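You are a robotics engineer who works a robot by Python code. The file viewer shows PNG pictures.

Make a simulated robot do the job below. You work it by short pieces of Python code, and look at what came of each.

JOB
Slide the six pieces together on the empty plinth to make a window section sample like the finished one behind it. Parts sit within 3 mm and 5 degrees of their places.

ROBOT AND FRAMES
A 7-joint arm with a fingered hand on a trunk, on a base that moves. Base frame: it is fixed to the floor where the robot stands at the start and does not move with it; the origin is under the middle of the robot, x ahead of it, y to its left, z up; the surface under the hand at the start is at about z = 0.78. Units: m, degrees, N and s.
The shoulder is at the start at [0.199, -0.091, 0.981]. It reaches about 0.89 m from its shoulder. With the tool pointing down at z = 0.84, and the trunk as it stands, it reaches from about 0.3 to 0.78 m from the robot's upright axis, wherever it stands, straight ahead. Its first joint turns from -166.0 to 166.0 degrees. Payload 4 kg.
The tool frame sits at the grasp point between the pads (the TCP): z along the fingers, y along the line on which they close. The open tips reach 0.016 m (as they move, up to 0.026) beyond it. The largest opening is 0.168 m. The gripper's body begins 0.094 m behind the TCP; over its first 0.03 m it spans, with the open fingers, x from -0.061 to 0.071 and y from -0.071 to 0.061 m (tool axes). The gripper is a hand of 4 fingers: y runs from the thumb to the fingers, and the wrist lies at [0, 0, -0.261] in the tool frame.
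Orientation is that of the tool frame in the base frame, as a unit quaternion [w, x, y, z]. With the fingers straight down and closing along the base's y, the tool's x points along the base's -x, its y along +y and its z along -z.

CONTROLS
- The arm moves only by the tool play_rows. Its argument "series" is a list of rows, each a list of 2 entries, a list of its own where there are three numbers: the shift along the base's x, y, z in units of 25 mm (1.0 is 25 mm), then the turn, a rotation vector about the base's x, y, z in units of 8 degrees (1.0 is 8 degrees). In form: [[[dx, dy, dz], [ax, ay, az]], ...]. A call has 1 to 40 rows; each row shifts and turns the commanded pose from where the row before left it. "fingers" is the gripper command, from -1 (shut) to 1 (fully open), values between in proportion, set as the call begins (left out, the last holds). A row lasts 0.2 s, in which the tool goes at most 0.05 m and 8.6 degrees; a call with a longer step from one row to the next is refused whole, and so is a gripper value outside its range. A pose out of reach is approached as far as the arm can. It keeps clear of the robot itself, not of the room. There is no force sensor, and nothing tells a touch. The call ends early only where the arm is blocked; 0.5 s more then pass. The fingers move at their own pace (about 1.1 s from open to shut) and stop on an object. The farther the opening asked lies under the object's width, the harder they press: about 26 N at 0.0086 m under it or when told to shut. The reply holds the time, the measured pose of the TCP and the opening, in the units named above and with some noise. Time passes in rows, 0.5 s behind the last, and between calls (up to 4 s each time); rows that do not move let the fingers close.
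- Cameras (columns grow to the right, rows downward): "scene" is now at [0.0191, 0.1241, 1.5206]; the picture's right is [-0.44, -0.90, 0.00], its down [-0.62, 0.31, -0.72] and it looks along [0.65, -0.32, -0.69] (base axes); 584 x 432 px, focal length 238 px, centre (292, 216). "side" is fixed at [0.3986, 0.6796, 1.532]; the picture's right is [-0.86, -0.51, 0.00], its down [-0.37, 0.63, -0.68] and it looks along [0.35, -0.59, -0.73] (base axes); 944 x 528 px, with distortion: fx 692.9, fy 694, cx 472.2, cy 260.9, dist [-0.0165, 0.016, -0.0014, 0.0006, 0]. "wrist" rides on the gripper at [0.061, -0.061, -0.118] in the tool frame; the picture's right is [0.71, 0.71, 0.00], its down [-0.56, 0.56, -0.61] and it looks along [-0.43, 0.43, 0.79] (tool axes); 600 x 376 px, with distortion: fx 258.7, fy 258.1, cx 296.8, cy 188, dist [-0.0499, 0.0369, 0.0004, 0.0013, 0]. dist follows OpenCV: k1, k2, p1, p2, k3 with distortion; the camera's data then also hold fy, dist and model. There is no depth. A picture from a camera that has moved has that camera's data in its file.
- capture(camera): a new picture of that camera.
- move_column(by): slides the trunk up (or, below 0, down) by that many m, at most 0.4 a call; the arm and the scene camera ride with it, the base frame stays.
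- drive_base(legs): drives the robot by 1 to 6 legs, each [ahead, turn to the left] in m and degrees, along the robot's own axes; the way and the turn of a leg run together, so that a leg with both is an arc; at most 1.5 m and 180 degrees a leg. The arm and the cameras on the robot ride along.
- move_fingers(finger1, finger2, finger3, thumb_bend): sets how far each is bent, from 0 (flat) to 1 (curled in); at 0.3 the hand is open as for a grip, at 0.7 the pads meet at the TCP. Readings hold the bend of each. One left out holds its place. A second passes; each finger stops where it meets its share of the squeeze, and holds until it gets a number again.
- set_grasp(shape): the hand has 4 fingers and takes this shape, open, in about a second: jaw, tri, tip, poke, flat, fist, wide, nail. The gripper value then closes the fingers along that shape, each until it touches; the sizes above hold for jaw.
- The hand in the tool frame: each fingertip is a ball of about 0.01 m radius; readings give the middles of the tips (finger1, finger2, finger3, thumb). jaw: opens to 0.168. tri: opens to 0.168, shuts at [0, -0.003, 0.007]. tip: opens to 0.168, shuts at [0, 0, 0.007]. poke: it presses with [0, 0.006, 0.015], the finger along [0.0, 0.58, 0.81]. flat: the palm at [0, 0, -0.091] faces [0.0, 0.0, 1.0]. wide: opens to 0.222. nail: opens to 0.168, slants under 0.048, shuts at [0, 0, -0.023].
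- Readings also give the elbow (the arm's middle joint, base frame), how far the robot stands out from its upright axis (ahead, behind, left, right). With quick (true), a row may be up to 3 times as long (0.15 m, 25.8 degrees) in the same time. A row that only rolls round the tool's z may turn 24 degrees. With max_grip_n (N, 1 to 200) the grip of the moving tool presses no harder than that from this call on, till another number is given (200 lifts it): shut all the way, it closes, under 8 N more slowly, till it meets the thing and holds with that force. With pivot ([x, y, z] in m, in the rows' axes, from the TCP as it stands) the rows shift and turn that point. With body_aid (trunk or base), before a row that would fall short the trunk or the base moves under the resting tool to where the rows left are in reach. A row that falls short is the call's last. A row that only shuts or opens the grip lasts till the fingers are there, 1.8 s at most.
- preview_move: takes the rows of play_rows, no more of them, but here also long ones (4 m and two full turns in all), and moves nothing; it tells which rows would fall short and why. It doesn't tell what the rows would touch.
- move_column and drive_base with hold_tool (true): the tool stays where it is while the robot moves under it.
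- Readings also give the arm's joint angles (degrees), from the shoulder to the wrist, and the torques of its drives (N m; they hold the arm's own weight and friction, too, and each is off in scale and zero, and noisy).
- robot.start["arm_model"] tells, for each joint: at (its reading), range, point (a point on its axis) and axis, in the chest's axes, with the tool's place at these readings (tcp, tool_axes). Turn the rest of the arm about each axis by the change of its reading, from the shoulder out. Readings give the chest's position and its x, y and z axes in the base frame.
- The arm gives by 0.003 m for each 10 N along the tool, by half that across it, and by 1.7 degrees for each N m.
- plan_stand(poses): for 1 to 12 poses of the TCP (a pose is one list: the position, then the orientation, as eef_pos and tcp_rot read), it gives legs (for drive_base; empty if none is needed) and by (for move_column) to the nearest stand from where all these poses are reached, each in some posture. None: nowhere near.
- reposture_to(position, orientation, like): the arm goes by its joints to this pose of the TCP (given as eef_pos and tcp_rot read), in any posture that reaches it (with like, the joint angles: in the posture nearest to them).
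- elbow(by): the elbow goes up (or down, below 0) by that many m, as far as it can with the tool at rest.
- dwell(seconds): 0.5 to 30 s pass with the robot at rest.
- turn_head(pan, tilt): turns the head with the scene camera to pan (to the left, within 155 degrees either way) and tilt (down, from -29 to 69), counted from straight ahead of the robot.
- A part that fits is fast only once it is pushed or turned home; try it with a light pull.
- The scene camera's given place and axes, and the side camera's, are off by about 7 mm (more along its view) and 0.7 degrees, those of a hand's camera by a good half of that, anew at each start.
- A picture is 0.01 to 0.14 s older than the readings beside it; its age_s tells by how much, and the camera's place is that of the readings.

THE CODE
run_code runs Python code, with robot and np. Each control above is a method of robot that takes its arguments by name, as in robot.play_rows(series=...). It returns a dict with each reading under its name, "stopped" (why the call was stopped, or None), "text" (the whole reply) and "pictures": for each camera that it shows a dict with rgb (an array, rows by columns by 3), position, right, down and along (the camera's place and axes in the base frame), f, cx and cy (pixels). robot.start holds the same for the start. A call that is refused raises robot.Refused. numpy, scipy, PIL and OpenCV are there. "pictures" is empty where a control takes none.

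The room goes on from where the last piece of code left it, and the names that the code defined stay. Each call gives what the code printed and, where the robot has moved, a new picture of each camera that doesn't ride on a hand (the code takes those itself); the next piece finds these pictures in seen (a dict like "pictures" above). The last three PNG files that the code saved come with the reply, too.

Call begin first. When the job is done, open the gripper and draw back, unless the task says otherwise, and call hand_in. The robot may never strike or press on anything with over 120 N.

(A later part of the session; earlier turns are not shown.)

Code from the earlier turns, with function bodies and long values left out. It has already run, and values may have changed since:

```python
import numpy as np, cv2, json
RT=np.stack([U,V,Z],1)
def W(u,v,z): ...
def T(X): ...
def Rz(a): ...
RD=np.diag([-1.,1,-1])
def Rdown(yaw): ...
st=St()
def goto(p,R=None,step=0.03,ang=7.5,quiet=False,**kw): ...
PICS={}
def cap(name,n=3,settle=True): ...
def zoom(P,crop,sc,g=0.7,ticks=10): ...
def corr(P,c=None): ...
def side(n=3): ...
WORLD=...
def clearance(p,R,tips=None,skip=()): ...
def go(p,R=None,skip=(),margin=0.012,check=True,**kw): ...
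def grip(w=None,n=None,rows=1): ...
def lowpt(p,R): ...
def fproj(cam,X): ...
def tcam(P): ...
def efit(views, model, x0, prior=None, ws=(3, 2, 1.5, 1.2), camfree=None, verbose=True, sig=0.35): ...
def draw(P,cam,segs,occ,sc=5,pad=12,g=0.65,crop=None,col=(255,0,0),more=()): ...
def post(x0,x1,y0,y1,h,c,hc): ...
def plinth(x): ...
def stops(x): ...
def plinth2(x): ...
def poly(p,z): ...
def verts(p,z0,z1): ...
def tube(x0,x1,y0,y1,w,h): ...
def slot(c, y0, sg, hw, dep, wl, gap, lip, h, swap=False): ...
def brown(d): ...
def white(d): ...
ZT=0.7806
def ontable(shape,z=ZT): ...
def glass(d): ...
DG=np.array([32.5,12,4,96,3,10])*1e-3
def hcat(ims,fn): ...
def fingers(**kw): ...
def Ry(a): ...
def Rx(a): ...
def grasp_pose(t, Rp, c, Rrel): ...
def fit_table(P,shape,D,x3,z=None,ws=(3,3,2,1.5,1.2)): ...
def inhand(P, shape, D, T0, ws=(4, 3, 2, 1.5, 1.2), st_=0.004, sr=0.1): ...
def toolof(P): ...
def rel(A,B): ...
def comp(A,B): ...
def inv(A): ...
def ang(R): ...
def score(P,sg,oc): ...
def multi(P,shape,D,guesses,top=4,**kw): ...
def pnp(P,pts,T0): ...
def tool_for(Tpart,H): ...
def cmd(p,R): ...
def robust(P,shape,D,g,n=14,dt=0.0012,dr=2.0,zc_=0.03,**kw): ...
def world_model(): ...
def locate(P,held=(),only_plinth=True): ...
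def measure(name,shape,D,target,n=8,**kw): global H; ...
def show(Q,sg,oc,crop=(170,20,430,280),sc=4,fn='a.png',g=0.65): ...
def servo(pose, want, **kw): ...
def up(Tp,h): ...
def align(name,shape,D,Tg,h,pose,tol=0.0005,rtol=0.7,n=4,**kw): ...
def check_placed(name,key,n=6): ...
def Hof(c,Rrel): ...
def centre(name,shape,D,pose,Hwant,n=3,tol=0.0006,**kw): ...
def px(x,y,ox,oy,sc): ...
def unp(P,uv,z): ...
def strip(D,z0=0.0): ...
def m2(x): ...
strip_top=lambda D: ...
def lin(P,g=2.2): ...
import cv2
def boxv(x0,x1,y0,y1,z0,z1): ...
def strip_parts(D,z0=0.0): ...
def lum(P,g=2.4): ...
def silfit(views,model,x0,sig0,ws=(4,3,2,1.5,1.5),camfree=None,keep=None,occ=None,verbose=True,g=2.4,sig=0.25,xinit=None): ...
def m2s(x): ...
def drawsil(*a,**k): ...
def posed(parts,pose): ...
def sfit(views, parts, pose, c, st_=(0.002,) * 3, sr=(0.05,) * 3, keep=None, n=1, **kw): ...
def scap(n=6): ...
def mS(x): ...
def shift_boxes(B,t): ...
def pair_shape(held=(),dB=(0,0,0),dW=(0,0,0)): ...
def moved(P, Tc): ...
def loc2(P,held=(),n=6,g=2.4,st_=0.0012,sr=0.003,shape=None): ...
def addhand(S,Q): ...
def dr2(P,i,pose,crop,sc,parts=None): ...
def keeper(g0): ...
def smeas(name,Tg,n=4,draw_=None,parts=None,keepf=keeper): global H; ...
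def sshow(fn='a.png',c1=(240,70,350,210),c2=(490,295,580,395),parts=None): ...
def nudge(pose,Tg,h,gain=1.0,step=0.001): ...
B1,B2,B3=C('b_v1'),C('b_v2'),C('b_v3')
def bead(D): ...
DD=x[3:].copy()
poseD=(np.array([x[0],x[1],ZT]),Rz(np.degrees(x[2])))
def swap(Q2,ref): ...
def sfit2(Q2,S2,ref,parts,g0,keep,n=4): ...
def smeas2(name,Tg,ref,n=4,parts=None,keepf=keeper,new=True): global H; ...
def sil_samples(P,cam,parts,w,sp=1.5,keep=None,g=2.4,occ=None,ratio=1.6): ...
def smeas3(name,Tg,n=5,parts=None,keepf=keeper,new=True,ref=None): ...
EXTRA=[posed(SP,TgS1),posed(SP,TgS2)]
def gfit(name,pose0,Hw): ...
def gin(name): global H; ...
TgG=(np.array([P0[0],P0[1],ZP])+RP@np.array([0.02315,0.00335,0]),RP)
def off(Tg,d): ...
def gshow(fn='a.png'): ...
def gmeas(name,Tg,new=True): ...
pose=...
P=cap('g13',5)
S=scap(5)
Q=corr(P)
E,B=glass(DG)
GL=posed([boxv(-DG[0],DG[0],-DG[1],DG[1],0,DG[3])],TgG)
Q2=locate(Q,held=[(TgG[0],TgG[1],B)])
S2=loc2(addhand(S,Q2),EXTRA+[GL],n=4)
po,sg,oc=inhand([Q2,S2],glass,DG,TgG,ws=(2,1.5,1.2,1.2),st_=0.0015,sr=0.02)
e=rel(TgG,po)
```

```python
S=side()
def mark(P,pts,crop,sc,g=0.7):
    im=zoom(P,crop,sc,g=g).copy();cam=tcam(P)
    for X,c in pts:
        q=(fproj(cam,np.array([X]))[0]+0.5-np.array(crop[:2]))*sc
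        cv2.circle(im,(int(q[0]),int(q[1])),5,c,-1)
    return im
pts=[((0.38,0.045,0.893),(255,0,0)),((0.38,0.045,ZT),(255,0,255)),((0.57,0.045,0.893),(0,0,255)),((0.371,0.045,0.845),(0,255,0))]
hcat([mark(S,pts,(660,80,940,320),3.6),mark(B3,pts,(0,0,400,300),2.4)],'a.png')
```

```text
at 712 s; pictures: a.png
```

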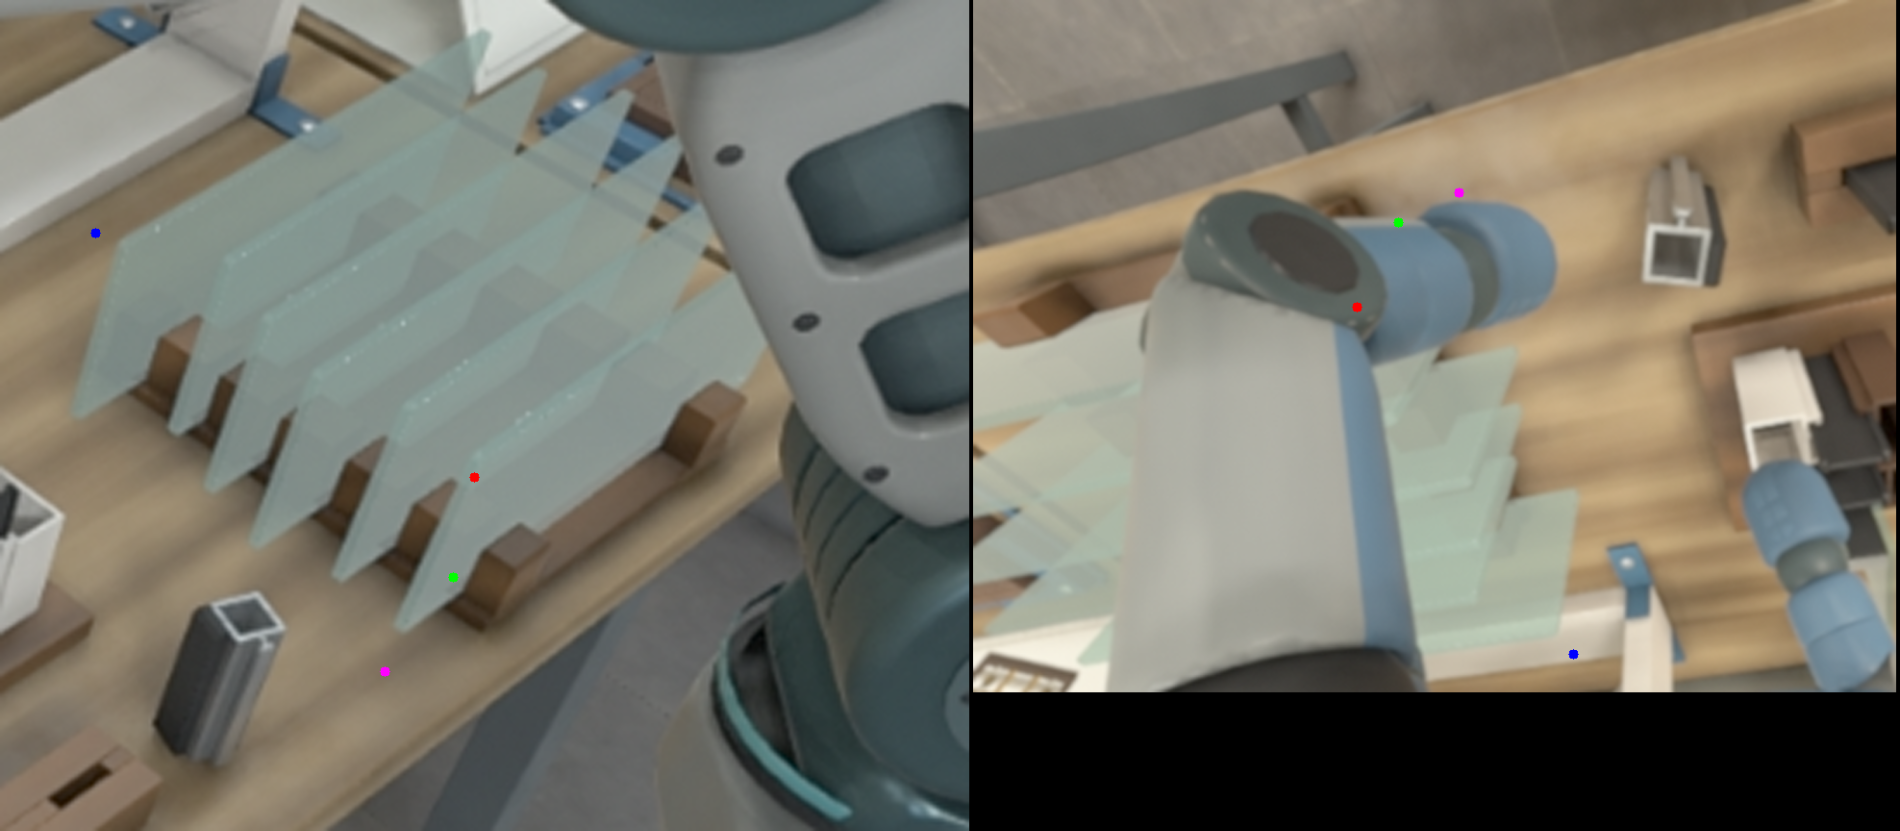

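```python
go(st.p+np.array([0,0,0.04]),st.R,step=0.01,margin=0.005)
grip(0.058,15,rows=2)
RrelD=Rz(90)@RD
Hd=Hof([-0.0015,0.0022,0.058+0.0065],RrelD)
p,R=cmd(*tool_for(poseD,Hd))
print({k:round(float(v),3) for k,v in clearance(p,R,skip=('bead',)).items() if v<0.08})
go(W(0.43,0.28,0.96),Rdown(55),step=0.015)
go(p+np.array([0,0,0.11]),R,step=0.015)
print(st.r['joint angles'])
go(p+np.array([0,0,0.04]),R,step=0.008,margin=0.008)
def dfit(name,pose0,Hw):
    P=cap(name,5);Q=lin(corr(P),2.4);tp=toolof(Q)
    x3,(sg,oc)=fit_table(Q,bead,DD,np.r_[pose0[0][:2],np.radians(ang(pose0[1])[2])],ws=(3,2,1.5,1.2))
    pose=(np.r_[x3[:2],ZT],Rz(np.degrees(x3[2])))
    want=comp(pose,inv(Hw));d=want[0]-tp[0];dR=want[1]@tp[1].T
    print('tool err',np.round(d*1000,1),ang(dR))
    return corr(P),pose,sg,oc,d,dR
Q,pose,sg,oc,d,dR=dfit('d1',poseD,Hd)
hcat([draw(Q,tcam(Q),sg,oc,7,crop=(235,80,365,210),g=0.7)],'a.png')
```

```text
t 713.9 uvz [0.5108 0.4351 0.9626] err mm [-2.5 -0.   0.9] rot [0.  0.2 0.8] w 0.0647 stop None
grip 0.0596 [0.56, 0.56, 0.56, 0.56] [0.0, 0.0382, 0.0056] [-0.0001, -0.039, 0.0063]
{'table': 0.046, 'rack': 0.015, 'sample': 0.039, 'holder': 0.023, 'sampleP': 0.031, 'sampleS': 0.051, 'sampleG': 0.055}
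 t 717.5 uvz [0.429  0.2802 0.9605] err mm [-1.   0.2  0.5] rot [0.3 0.4 0.8] w 0.0587 stop None
 t 719.9 uvz [0.403  0.1384 0.9551] err mm [-0.9  0.8  0.6] rot [0.3 0.2 1. ] w 0.0587 stop None
[89.0, -96.1, 0.6, 118.0, -0.3, 61.9, -153.1]
 t 722.0 uvz [0.403  0.1378 0.885 ] err mm [-0.8  0.2  0.5] rot [0.3 0.2 0.9] w 0.0587 stop None
efit n [162] med|r| px 0.11
on table [0.4052 0.1358] -19.81
tool err [ -0.5   2.  -39. ] [-0.06 -0.49  0.26]
at 723 s; pictures: scene, side, a.png
```

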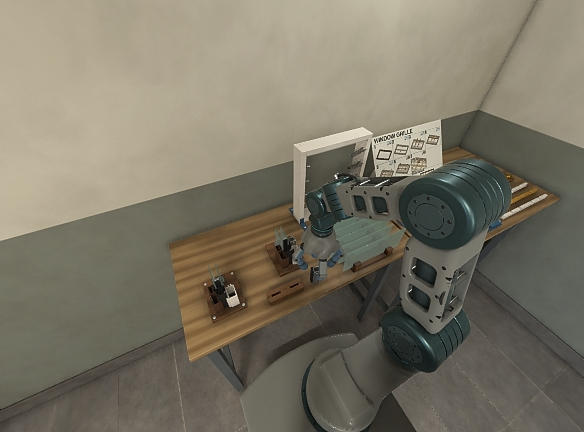

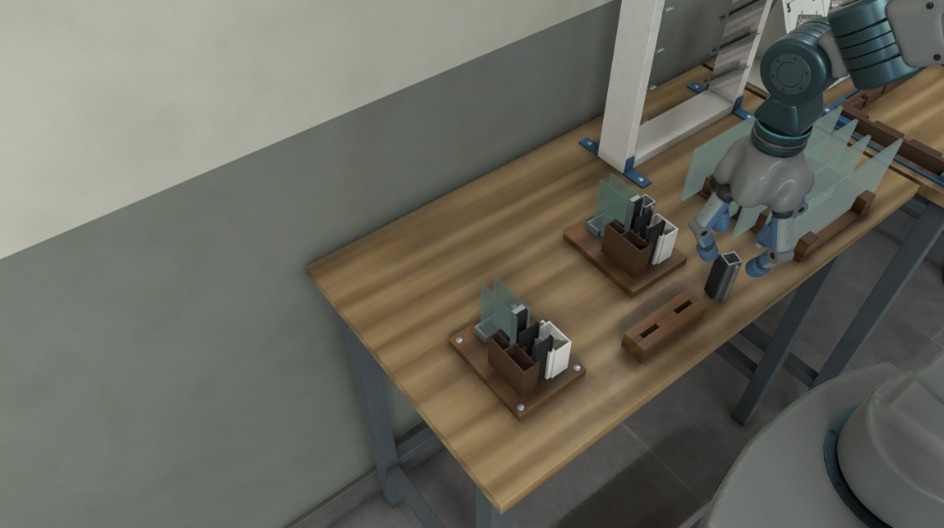

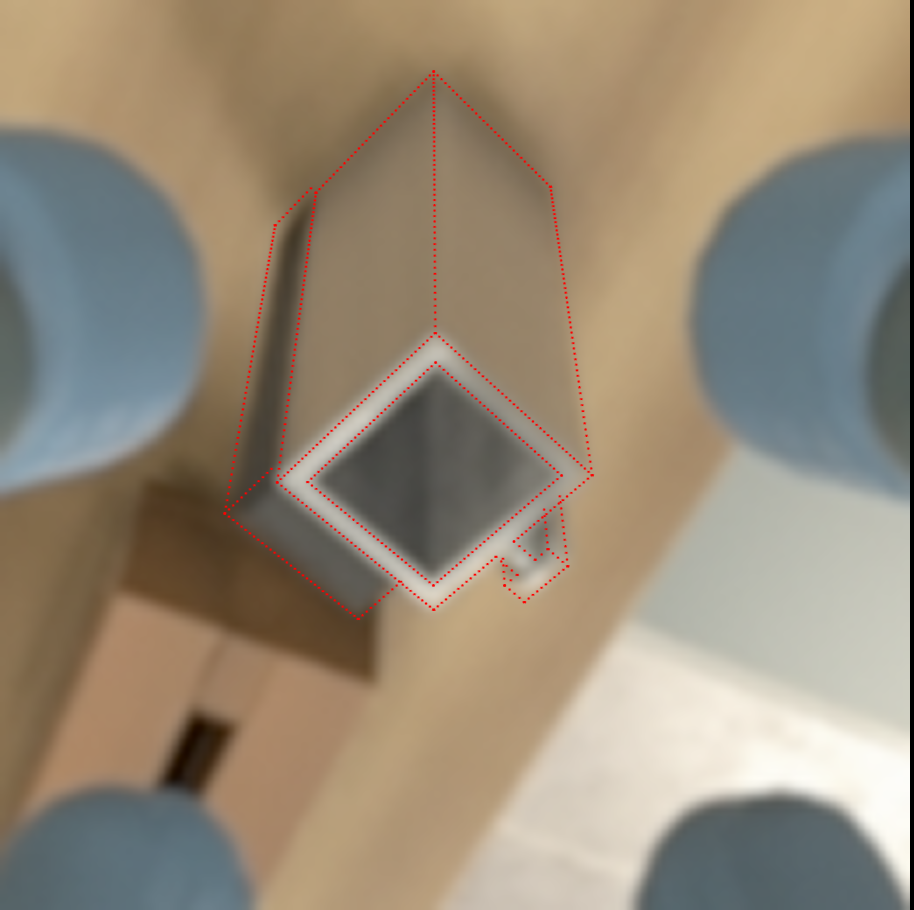

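```python
goto(st.p+RT@np.r_[d[:2]*0.7,0],st.R,step=0.004)
go(st.p+np.array([0,0,d[2]]),st.R,step=0.005,skip=('bead',),margin=0.008)
Q,pose,sg,oc,d,dR=dfit('d2',pose,Hd)
if np.abs(d[:2]).max()>0.001:
    goto(st.p+RT@np.r_[d[:2]*0.8,0],st.R,step=0.004)
    Q,pose,sg,oc,d,dR=dfit('d2',pose,Hd)
im1=draw(Q,tcam(Q),sg,oc,6,crop=(230,90,370,240),g=0.7)
ims=[im1]
if np.abs(d[:2]).max()<0.0016:
    grip(0.036,14,rows=3)
    grip(None,14,rows=6)
    P=cap('d3',5);Q=corr(P);tp=toolof(Q)
    pose2,sg,oc=robust(lin(Q),bead,DD,pose,n=10,zc_=0.03,dr=3)
    print(pose2[0],ang(pose2[1]),st.r['fingertips'])
    H=rel(tp,pose2);print(H[0]*1000,ang(Hd[1].T@H[1]))
    ims.append(draw(Q,tcam(Q),sg,oc,6,crop=(230,90,370,240),g=0.7))
hcat(ims,'a.png')
```

```text
t 723.1 uvz [0.4012 0.1394 0.8834] err mm [-2.2  0.4 -1.1] rot [0.2 0.2 0.9] w 0.0587 stop None
 t 725.2 uvz [0.4033 0.1386 0.8448] err mm [-0.2 -0.4 -0.7] rot [0.3 0.2 0.9] w 0.0587 stop None
efit n [204] med|r| px 0.20
on table [0.4056 0.1348] -19.96
tool err [ 0.1 -0.4  0.7] [-0.09 -0.51  0.05]
grip 0.0368 [0.61, 0.61, 0.61, 0.61] [-0.0001, 0.0275, 0.0069] [0.0001, -0.0277, 0.007]
grip 0.0234 [0.65, 0.65, 0.65, 0.65] [0.0001, 0.0212, 0.0057] [0.0, -0.0187, 0.0056]
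scores [96, 96, 96, 96, 67, 63, 47]
[0.4049 0.1342 0.7795] [ -0.3   -0.57 -19.44] [[0.02, -0.0006, 0.0066], [0.0001, 0.0212, 0.0057], [-0.0206, 0.001, 0.006], [0.0, -0.0187, 0.0056]]
[ 3.2861 -1.8562 64.7929] [-0.11 -1.13  0.57]
at 730 s; pictures: scene, side, a.png
```

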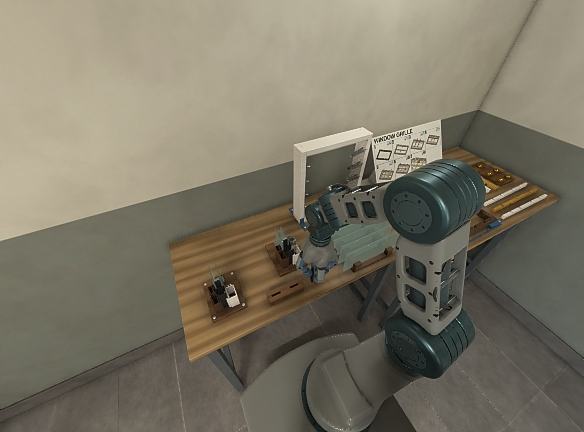

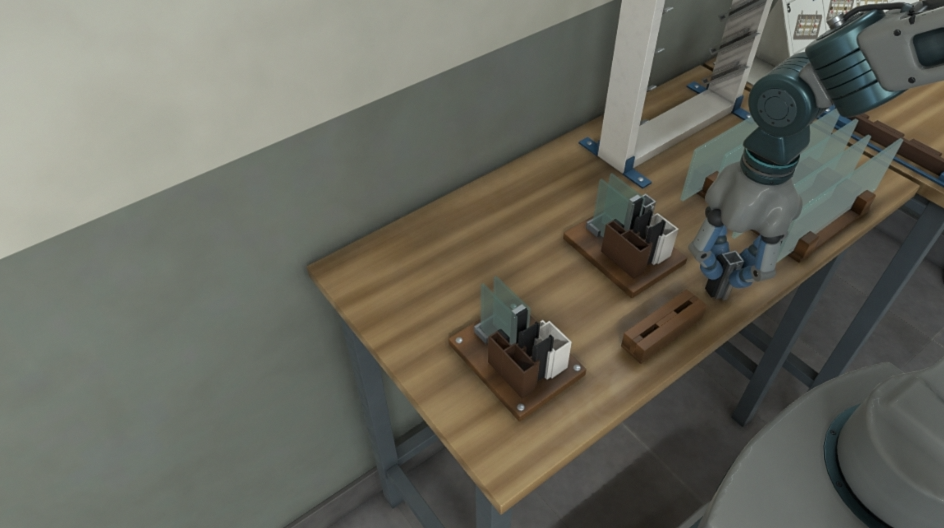

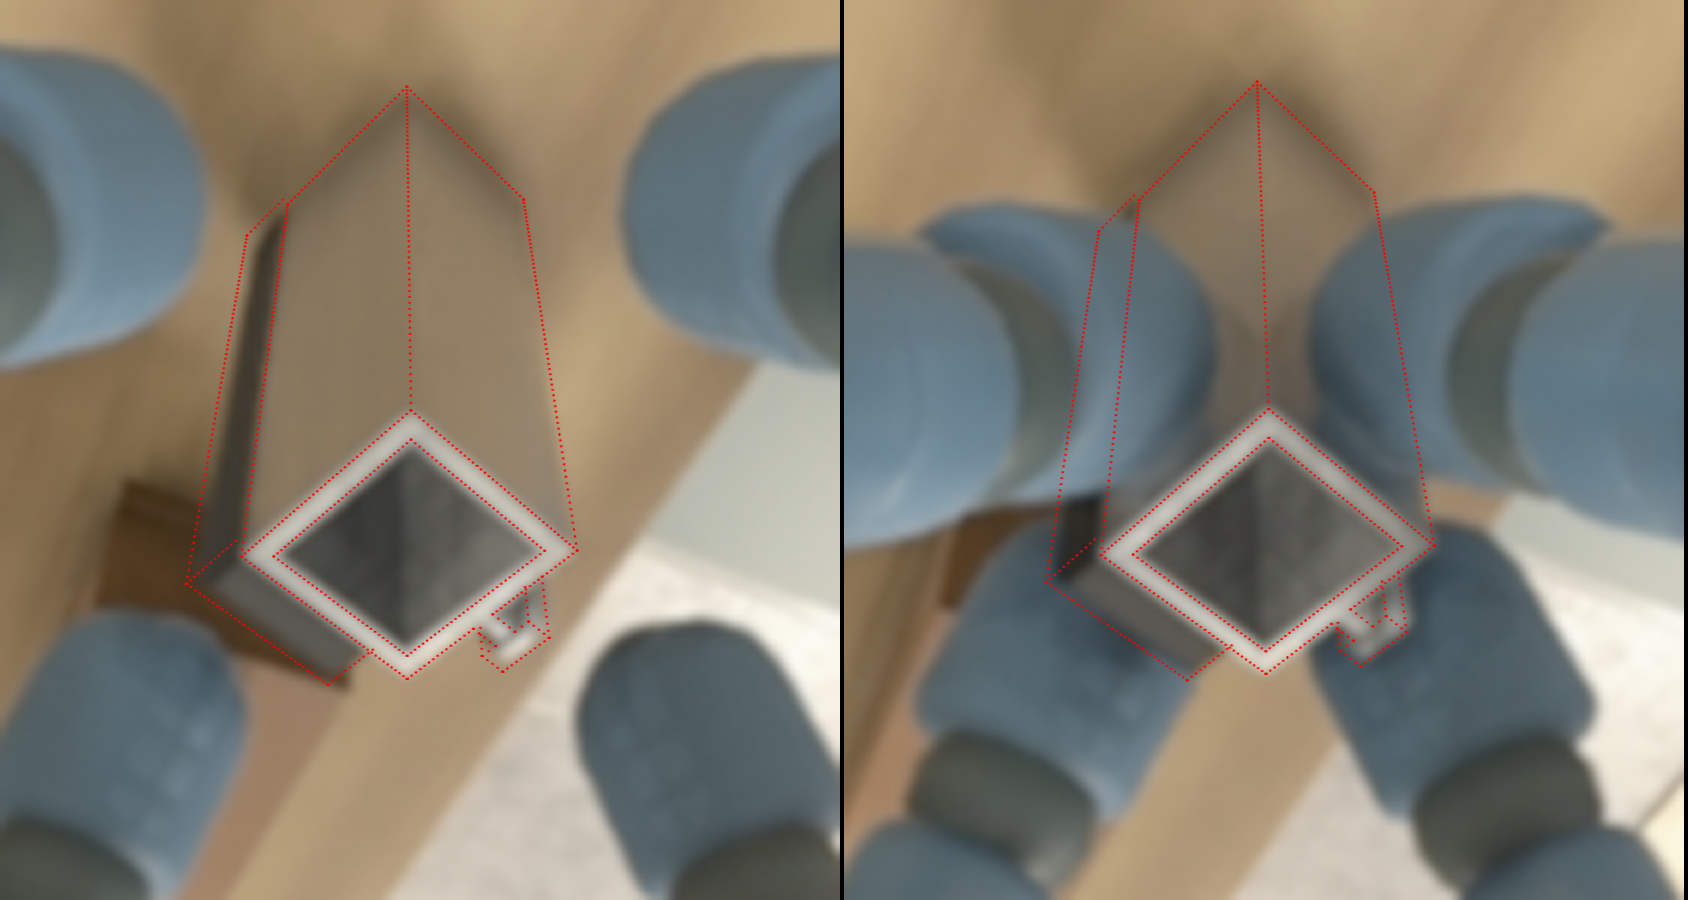

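```python
WORLD.pop('bead')
go(st.p+np.array([0,0,0.015]),st.R,step=0.004,margin=0.008)
def din(name,dr=1.5):
    global H
    P=cap(name,4);Q=corr(P);tp=toolof(Q)
    po,sg,oc=robust(lin(Q),bead,DD,comp(tp,H),n=8,zc_=0.05,dt=0.0008,dr=dr)
    H2=rel(tp,po);print('H',np.round(H2[0]*1000,1),'change',np.round((H2[0]-H[0])*1000,1),ang(H[1].T@H2[1]),'pose',po[0],ang(po[1]))
    ok=np.abs(H2[0]-H[0]).max()<0.003;H=H2
    return ok,draw(Q,tcam(Q),sg,oc,6,crop=(230,90,370,240),g=0.7),po
ok,im1,po=din('d4');ims=[im1]
if ok:
    go(W(0.405,0.145,0.985),st.R,step=0.012,margin=0.008)
    go(W(0.45,0.27,0.985),Rdown(62),step=0.012)
    go(W(0.59,0.335,0.975),Rdown(60),step=0.012)
    print(st.r['joint angles'],T(np.array(st.r['elbow'])))
    Tst=(np.array([0.655,0.43,ZT]),Rz(-30))
    p,R=cmd(*tool_for(up(Tst,0.075),H))
    go(p,R,step=0.01)
    p,R=cmd(*tool_for(up(Tst,0.012),H))
    go(p,R,step=0.008)
    print(st.r['joint angles'])
    ok,im2,po=din('d5');ims.append(im2)
hcat(ims,'a.png')
```

```text
t 731.4 uvz [0.4032 0.1382 0.862 ] err mm [-0.3 -0.9  1.5] rot [0.2 0.2 0.9] w 0.0234 stop None
scores [119, 119, 119, 119, 119, 119, 94]
H [ 3.6 -2.  64.7] change [ 0.3 -0.2 -0.1] [-0.39 -0.15 -0.19] pose [0.4053 0.1346 0.7959] [ -0.65  -0.76 -19.67]
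 t 734.7 uvz [0.403  0.1431 0.9846] err mm [-2.  -1.9 -0.4] rot [0.2 0.2 0.9] w 0.0237 stop None
 t 737.7 uvz [0.4468 0.2692 0.9854] err mm [-3.2 -0.8  0.4] rot [0.2 0.3 0.9] w 0.0237 stop None
 t 740.8 uvz [0.5885 0.3345 0.9748] err mm [-1.5 -0.5 -0.2] rot [0.2 0.1 0.9] w 0.0233 stop None
[53.9, -81.0, 28.4, 75.5, -1.0, 76.1, -123.1] [0.334  0.2036 1.2695]
 t 744.0 uvz [0.6547 0.4316 0.9212] err mm [-0.9 -0.4  1.4] rot [-0.1  0.1  0.7] w 0.0233 stop None
 t 746.1 uvz [0.6551 0.4315 0.8558] err mm [-0.5 -0.5 -1. ] rot [-0.1  0.1  0.7] w 0.0233 stop None
[38.9, -70.1, 52.8, 59.9, -3.9, 67.9, -115.4]
scores [113, 113, 113, 113, 112, 79, 74]
H [ 3.5 -1.4 64.7] change [-0.1  0.6 -0.1] [ 0.2   0.83 -0.24] pose [0.6542 0.4281 0.7921] [  0.31   1.24 -29.98]
at 747 s; pictures: scene, side, a.png
```

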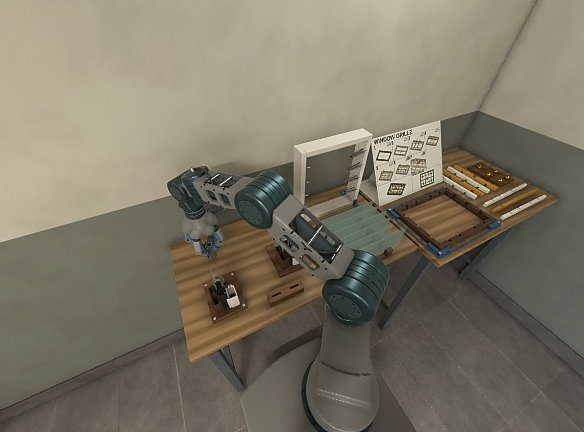

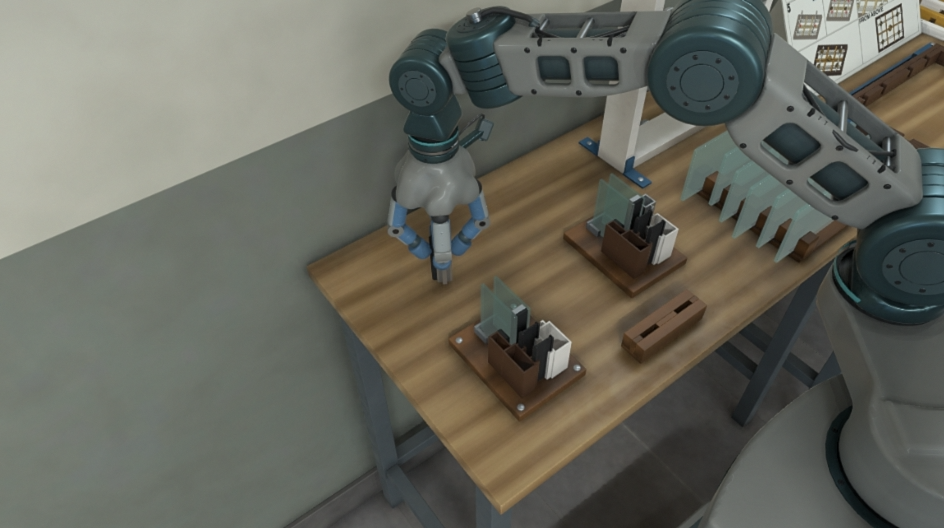

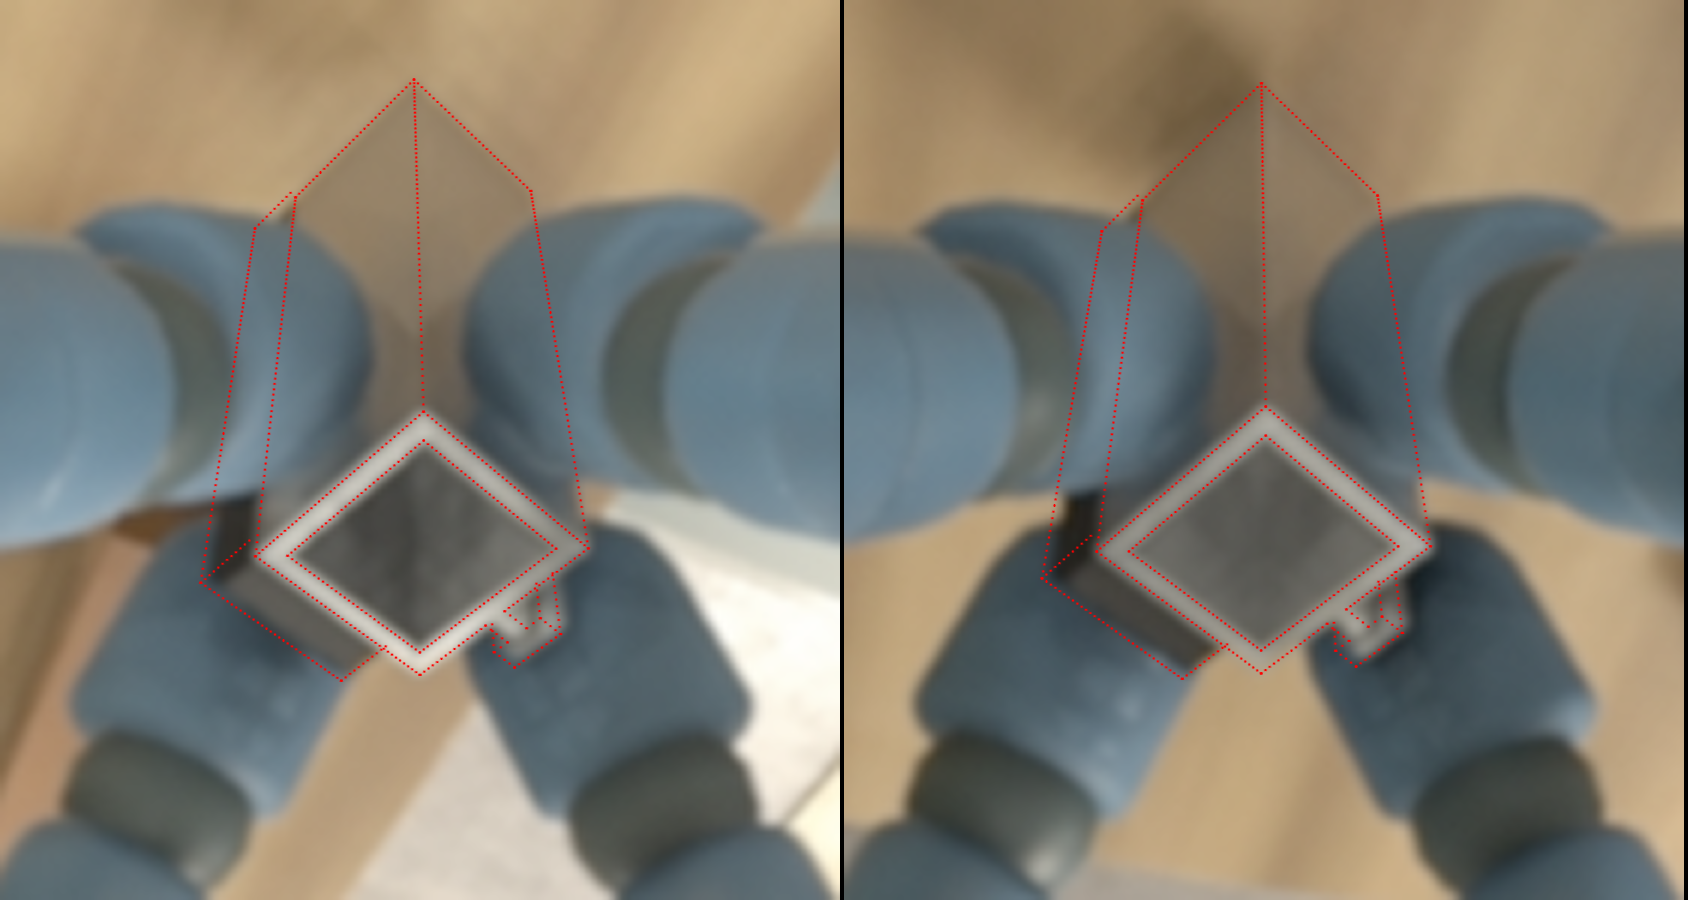

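```python
go(st.p+np.array([0,0,-0.0118]),st.R,step=0.002,margin=0.008)
grip(0.058,14,rows=4)
go(st.p+np.array([0,0,0.05]),st.R,step=0.008,margin=0.008)
tips_open=np.array([[0.124,0,-0.013],[0,0.094,0.007],[-0.124,0,-0.013],[0,-0.094,0.007]])
c_=clearance(st.p,st.R,tips=tips_open);print({k:round(float(v),3) for k,v in c_.items() if v<0.08})
if min(c_.values())>0.012:
    st.r=robot.set_grasp(shape='tip')
    grip(0.054,14,rows=4)
Hd2=Hof([-0.0028+0.001,0.0008,DD[3]-0.009+0.0065],RrelD)
Q,pose,sg,oc,d,dR=dfit('d6',(np.r_[po[0][:2],ZT],Rz(-30)),Hd2)
hcat([draw(Q,tcam(Q),sg,oc,7,crop=(235,80,365,210),g=0.7)],'a.png')
```

```text
t 748.5 uvz [0.655  0.4313 0.8455] err mm [-0.7 -0.7  0.5] rot [-0.1  0.1  0.7] w 0.0233 stop None
grip 0.0586 [0.56, 0.56, 0.56, 0.56] [0.0008, 0.0382, 0.0072] [0.0002, -0.0374, 0.0057]
 t 752.1 uvz [0.6541 0.4299 0.8936] err mm [-1.5 -2.1 -1.4] rot [-0.1  0.1  0.7] w 0.0586 stop None
{'wall': 0.065, 'plinth': 0.068, 'asm': 0.073, 'glassP': 0.032}
grip 0.0538 [0.04, 0.57, 0.04, 0.57] [0.0, 0.0375, 0.0066] [0.0006, -0.0366, 0.0075]
efit n [99] med|r| px 0.09
on table [0.6541 0.4283] -30.26
tool err [ -4.2   0.7 -43.4] [-0.95 -1.24 -0.01]
at 756 s; pictures: scene, side, a.png
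```

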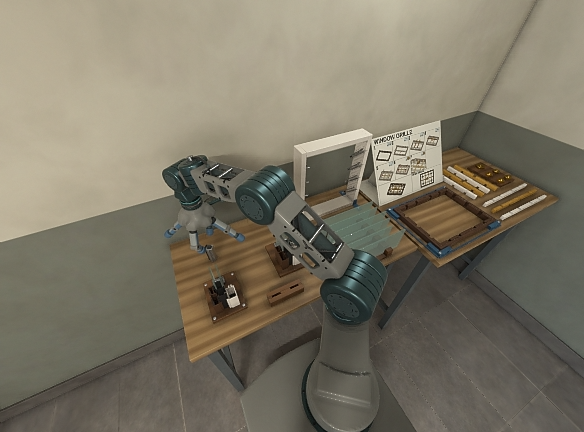

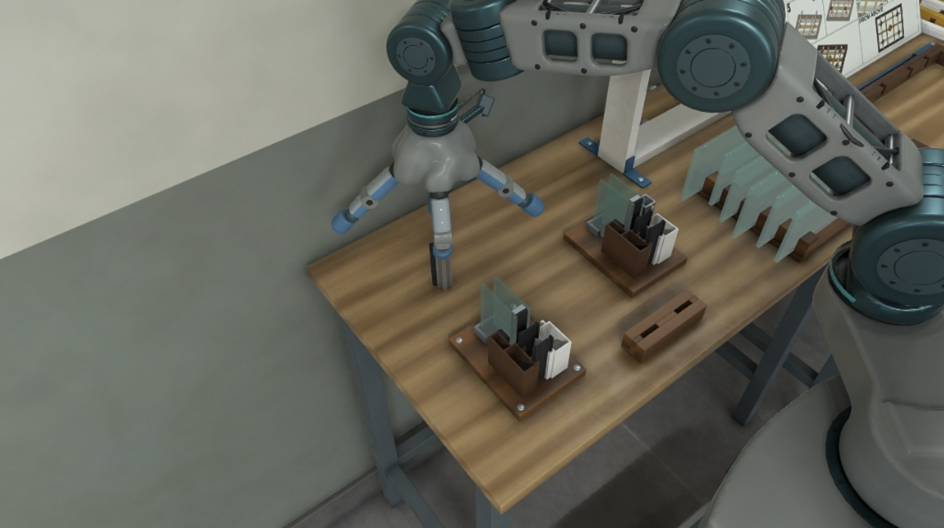

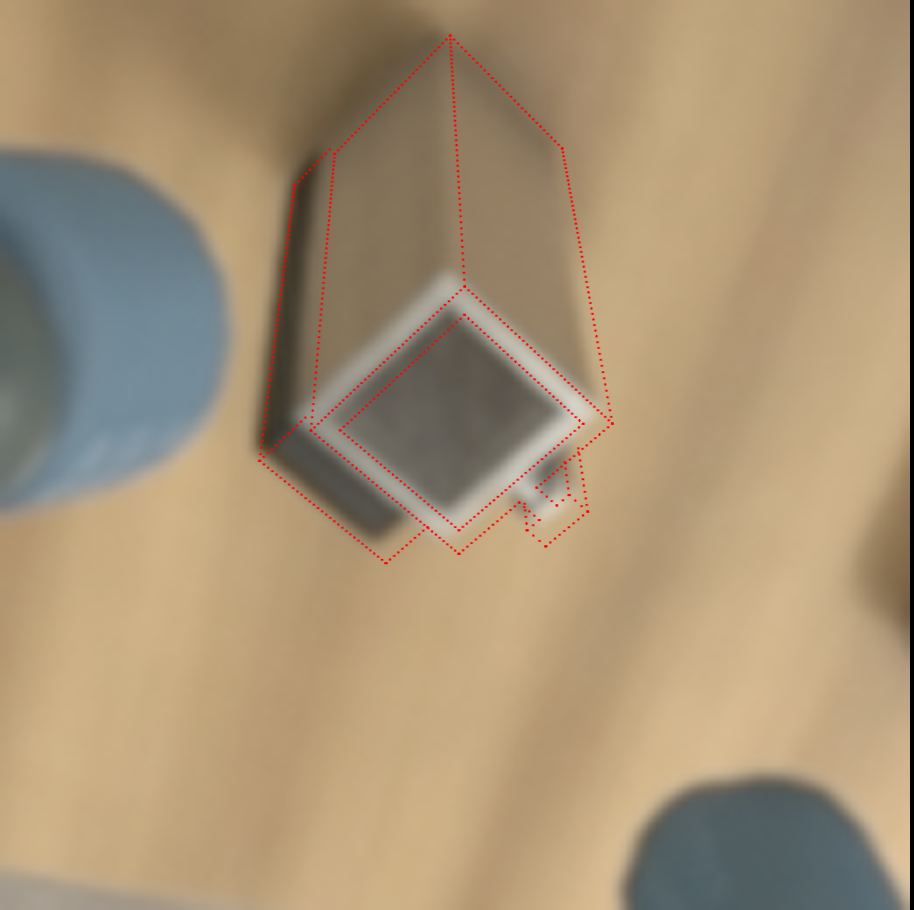

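```python
def dfit(name,pose0,Hw,new=True):
    P=cap(name,5) if new else PICS[name]
    Q=lin(corr(P),2.4);tp=toolof(Q)
    pose,sg,oc=robust(Q,bead,DD,pose0,n=12,dt=0.0015,dr=1.0,zc_=0.04)
    print(pose[0],ang(pose[1]))
    # take the top centre, upright
    top=pose[0]+pose[1]@np.array([0,0,DD[3]])
    pu=(top-np.array([0,0,DD[3]]),Rz(ang(pose[1])[2]))
    want=comp(pu,inv(Hw));d=want[0]-tp[0];dR=want[1]@tp[1].T
    print('tool err',np.round(d*1000,1),ang(dR))
    return corr(P),pu,sg,oc,d,dR
Q,pose,sg,oc,d,dR=dfit('d6',(pose[0]+Rz(-30)@np.array([0.0015,0,0]),pose[1]),Hd2,new=False)
im1=draw(Q,tcam(Q),sg,oc,6,crop=(230,80,370,230),g=0.7)
goto(st.p+RT@np.r_[d[:2],0],RT@dR@RT.T@st.R,step=0.004)
go(st.p+np.array([0,0,d[2]]),st.R,step=0.006,margin=0.008)
for i in range(3):
    Q,pose,sg,oc,d,dR=dfit('d7',pose,Hd2)
    if np.abs(d[:2]).max()<0.0008 and abs(d[2])<0.0012 or i==2: break
    goto(st.p+RT@d*0.8,st.R,step=0.004)
hcat([im1,draw(Q,tcam(Q),sg,oc,6,crop=(230,90,370,240),g=0.7)],'a.png')
```

```text
scores [132, 132, 132, 132, 132, 132, 132]
[0.6555 0.4279 0.7796] [  0.03   0.19 -30.11]
tool err [ -2.6   0.3 -44.4] [-0.95 -1.24  0.13]
 t 756.9 uvz [0.6521 0.4308 0.8943] err mm [-0.9 -1.4 -0.7] rot [0.5 0.3 0.6] w 0.0539 stop None
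 t 759.0 uvz [0.6512 0.4323 0.8516] err mm [-1.8  0.   1. ] rot [0.5 0.3 0.6] w 0.0539 stop None
scores [149, 149, 96, 96, 96, 74, 74]
[0.654  0.4292 0.7803] [  0.07   0.23 -29.74]
tool err [-0.  -0.7 -1.9] [-0.38 -0.13  0.48]
 t 760.1 uvz [0.6515 0.4308 0.8486] err mm [-1.5 -0.9 -0.6] rot [0.5 0.3 0.6] w 0.0539 stop None
scores [100, 100, 100, 100, 93, 93, 93]
[0.6574 0.4267 0.7804] [ -1.03  -2.95 -31.48]
tool err [-0.9  1.   0.3] [-0.35 -0.13 -1.34]
 t 761.3 uvz [0.6508 0.432  0.849 ] err mm [-1.5 -0.5 -0.4] rot [0.5 0.3 0.6] w 0.0539 stop None
scores [148, 147, 147, 96, 96, 96, 95]
[0.6549 0.4296 0.7789] [  0.27   0.54 -29.74]
tool err [ 1.2 -0.2  0.2] [-0.38 -0.21  0.45]
at 762 s; pictures: scene, side, a.png
```

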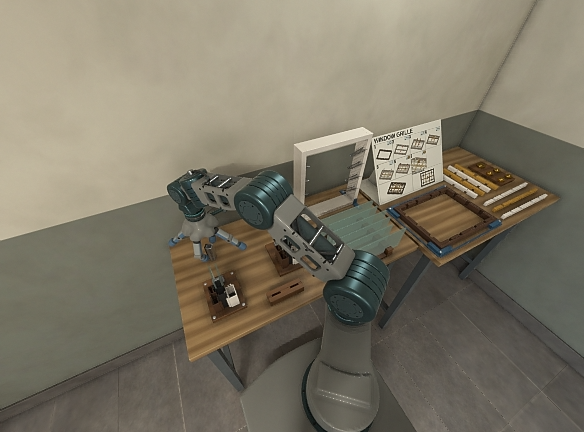

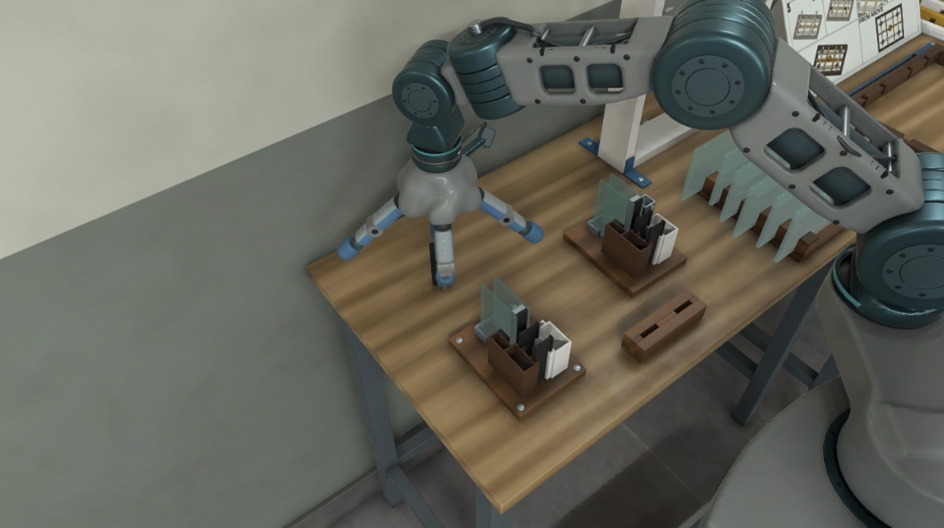

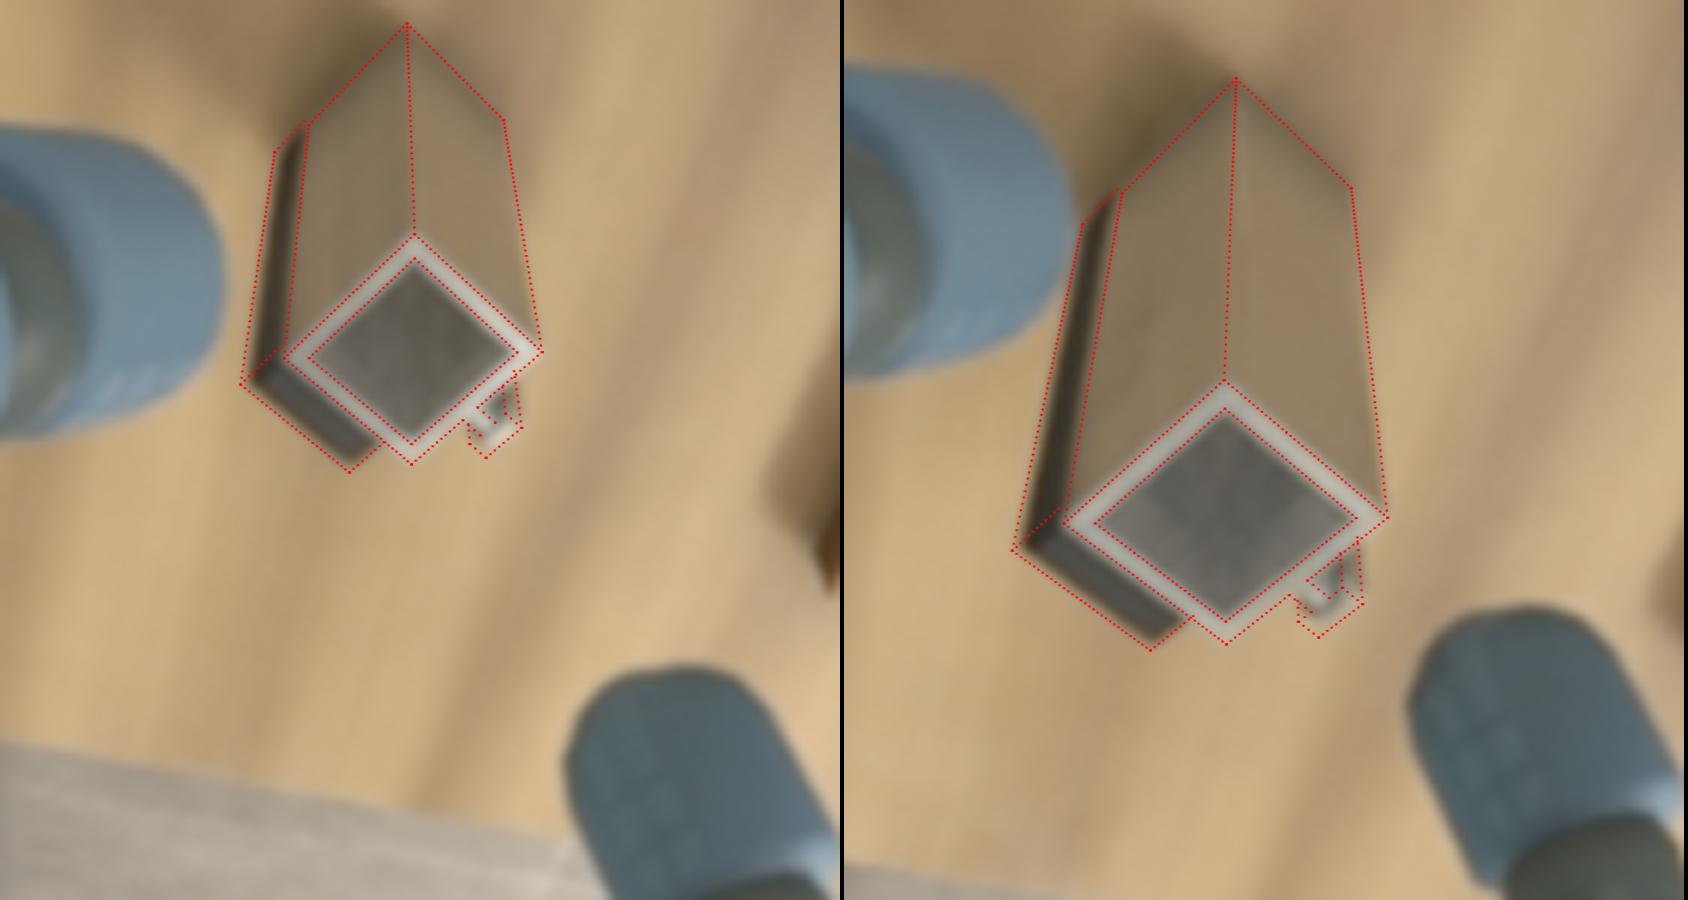

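```python
goto(st.p+RT@np.r_[d[:2]*0.8,0],st.R,step=0.002,quiet=True)
H=Hd2
grip(0.034,14,rows=2)
grip(None,14,rows=5)
ok,im1,po=din('d8',dr=2.5);ims=[im1]
print(st.r['fingertips'])
if np.abs(ang(po[1])[:2]).max()<5:
    go(st.p+np.array([0,0,0.012]),st.R,step=0.003,margin=0.008)
    go(st.p+np.array([0,0,0.02]),st.R,step=0.006,margin=0.008)
    robot.dwell(seconds=2)
    ok,im2,po=din('d9');ims.append(im2)
hcat(ims,'a.png')
```

```text
grip 0.0345 [0.06, 0.62, 0.06, 0.62] [0.0002, 0.0259, 0.0061] [-0.0004, -0.0265, 0.0072]
grip 0.0237 [0.23, 0.65, 0.27, 0.65] [0.0002, 0.0204, 0.0064] [0.0005, -0.0184, 0.0055]
scores [112, 112, 82, 80, 80, 80, 63]
H [ 3.3 -1.9 68.5] change [ 2.5 -0.1 -1.3] [-0.95 -1.58 -0.02] pose [0.6538 0.4288 0.781 ] [ -1.03  -0.98 -30.19]
[[0.0987, 0.0001, 0.0051], [0.0002, 0.0204, 0.0064], [-0.097, -0.0002, 0.0046], [0.0005, -0.0184, 0.0055]]
 t 767.8 uvz [0.6517 0.4308 0.8606] err mm [-1.5 -1.6 -0.8] rot [0.5 0.3 0.6] w 0.0237 stop None
 t 768.9 uvz [0.6523 0.4312 0.8819] err mm [-0.9 -1.1  0.5] rot [0.5 0.3 0.6] w 0.0237 stop None
scores [132, 132, 132, 132, 132, 132, 95]
H [ 3.9 -2.  68.3] change [ 0.6 -0.1 -0.2] [-0.3   0.5  -0.06] pose [0.6534 0.4268 0.8121] [ -1.18  -0.36 -30.24]
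at 772 s; pictures: scene, side, a.png
```

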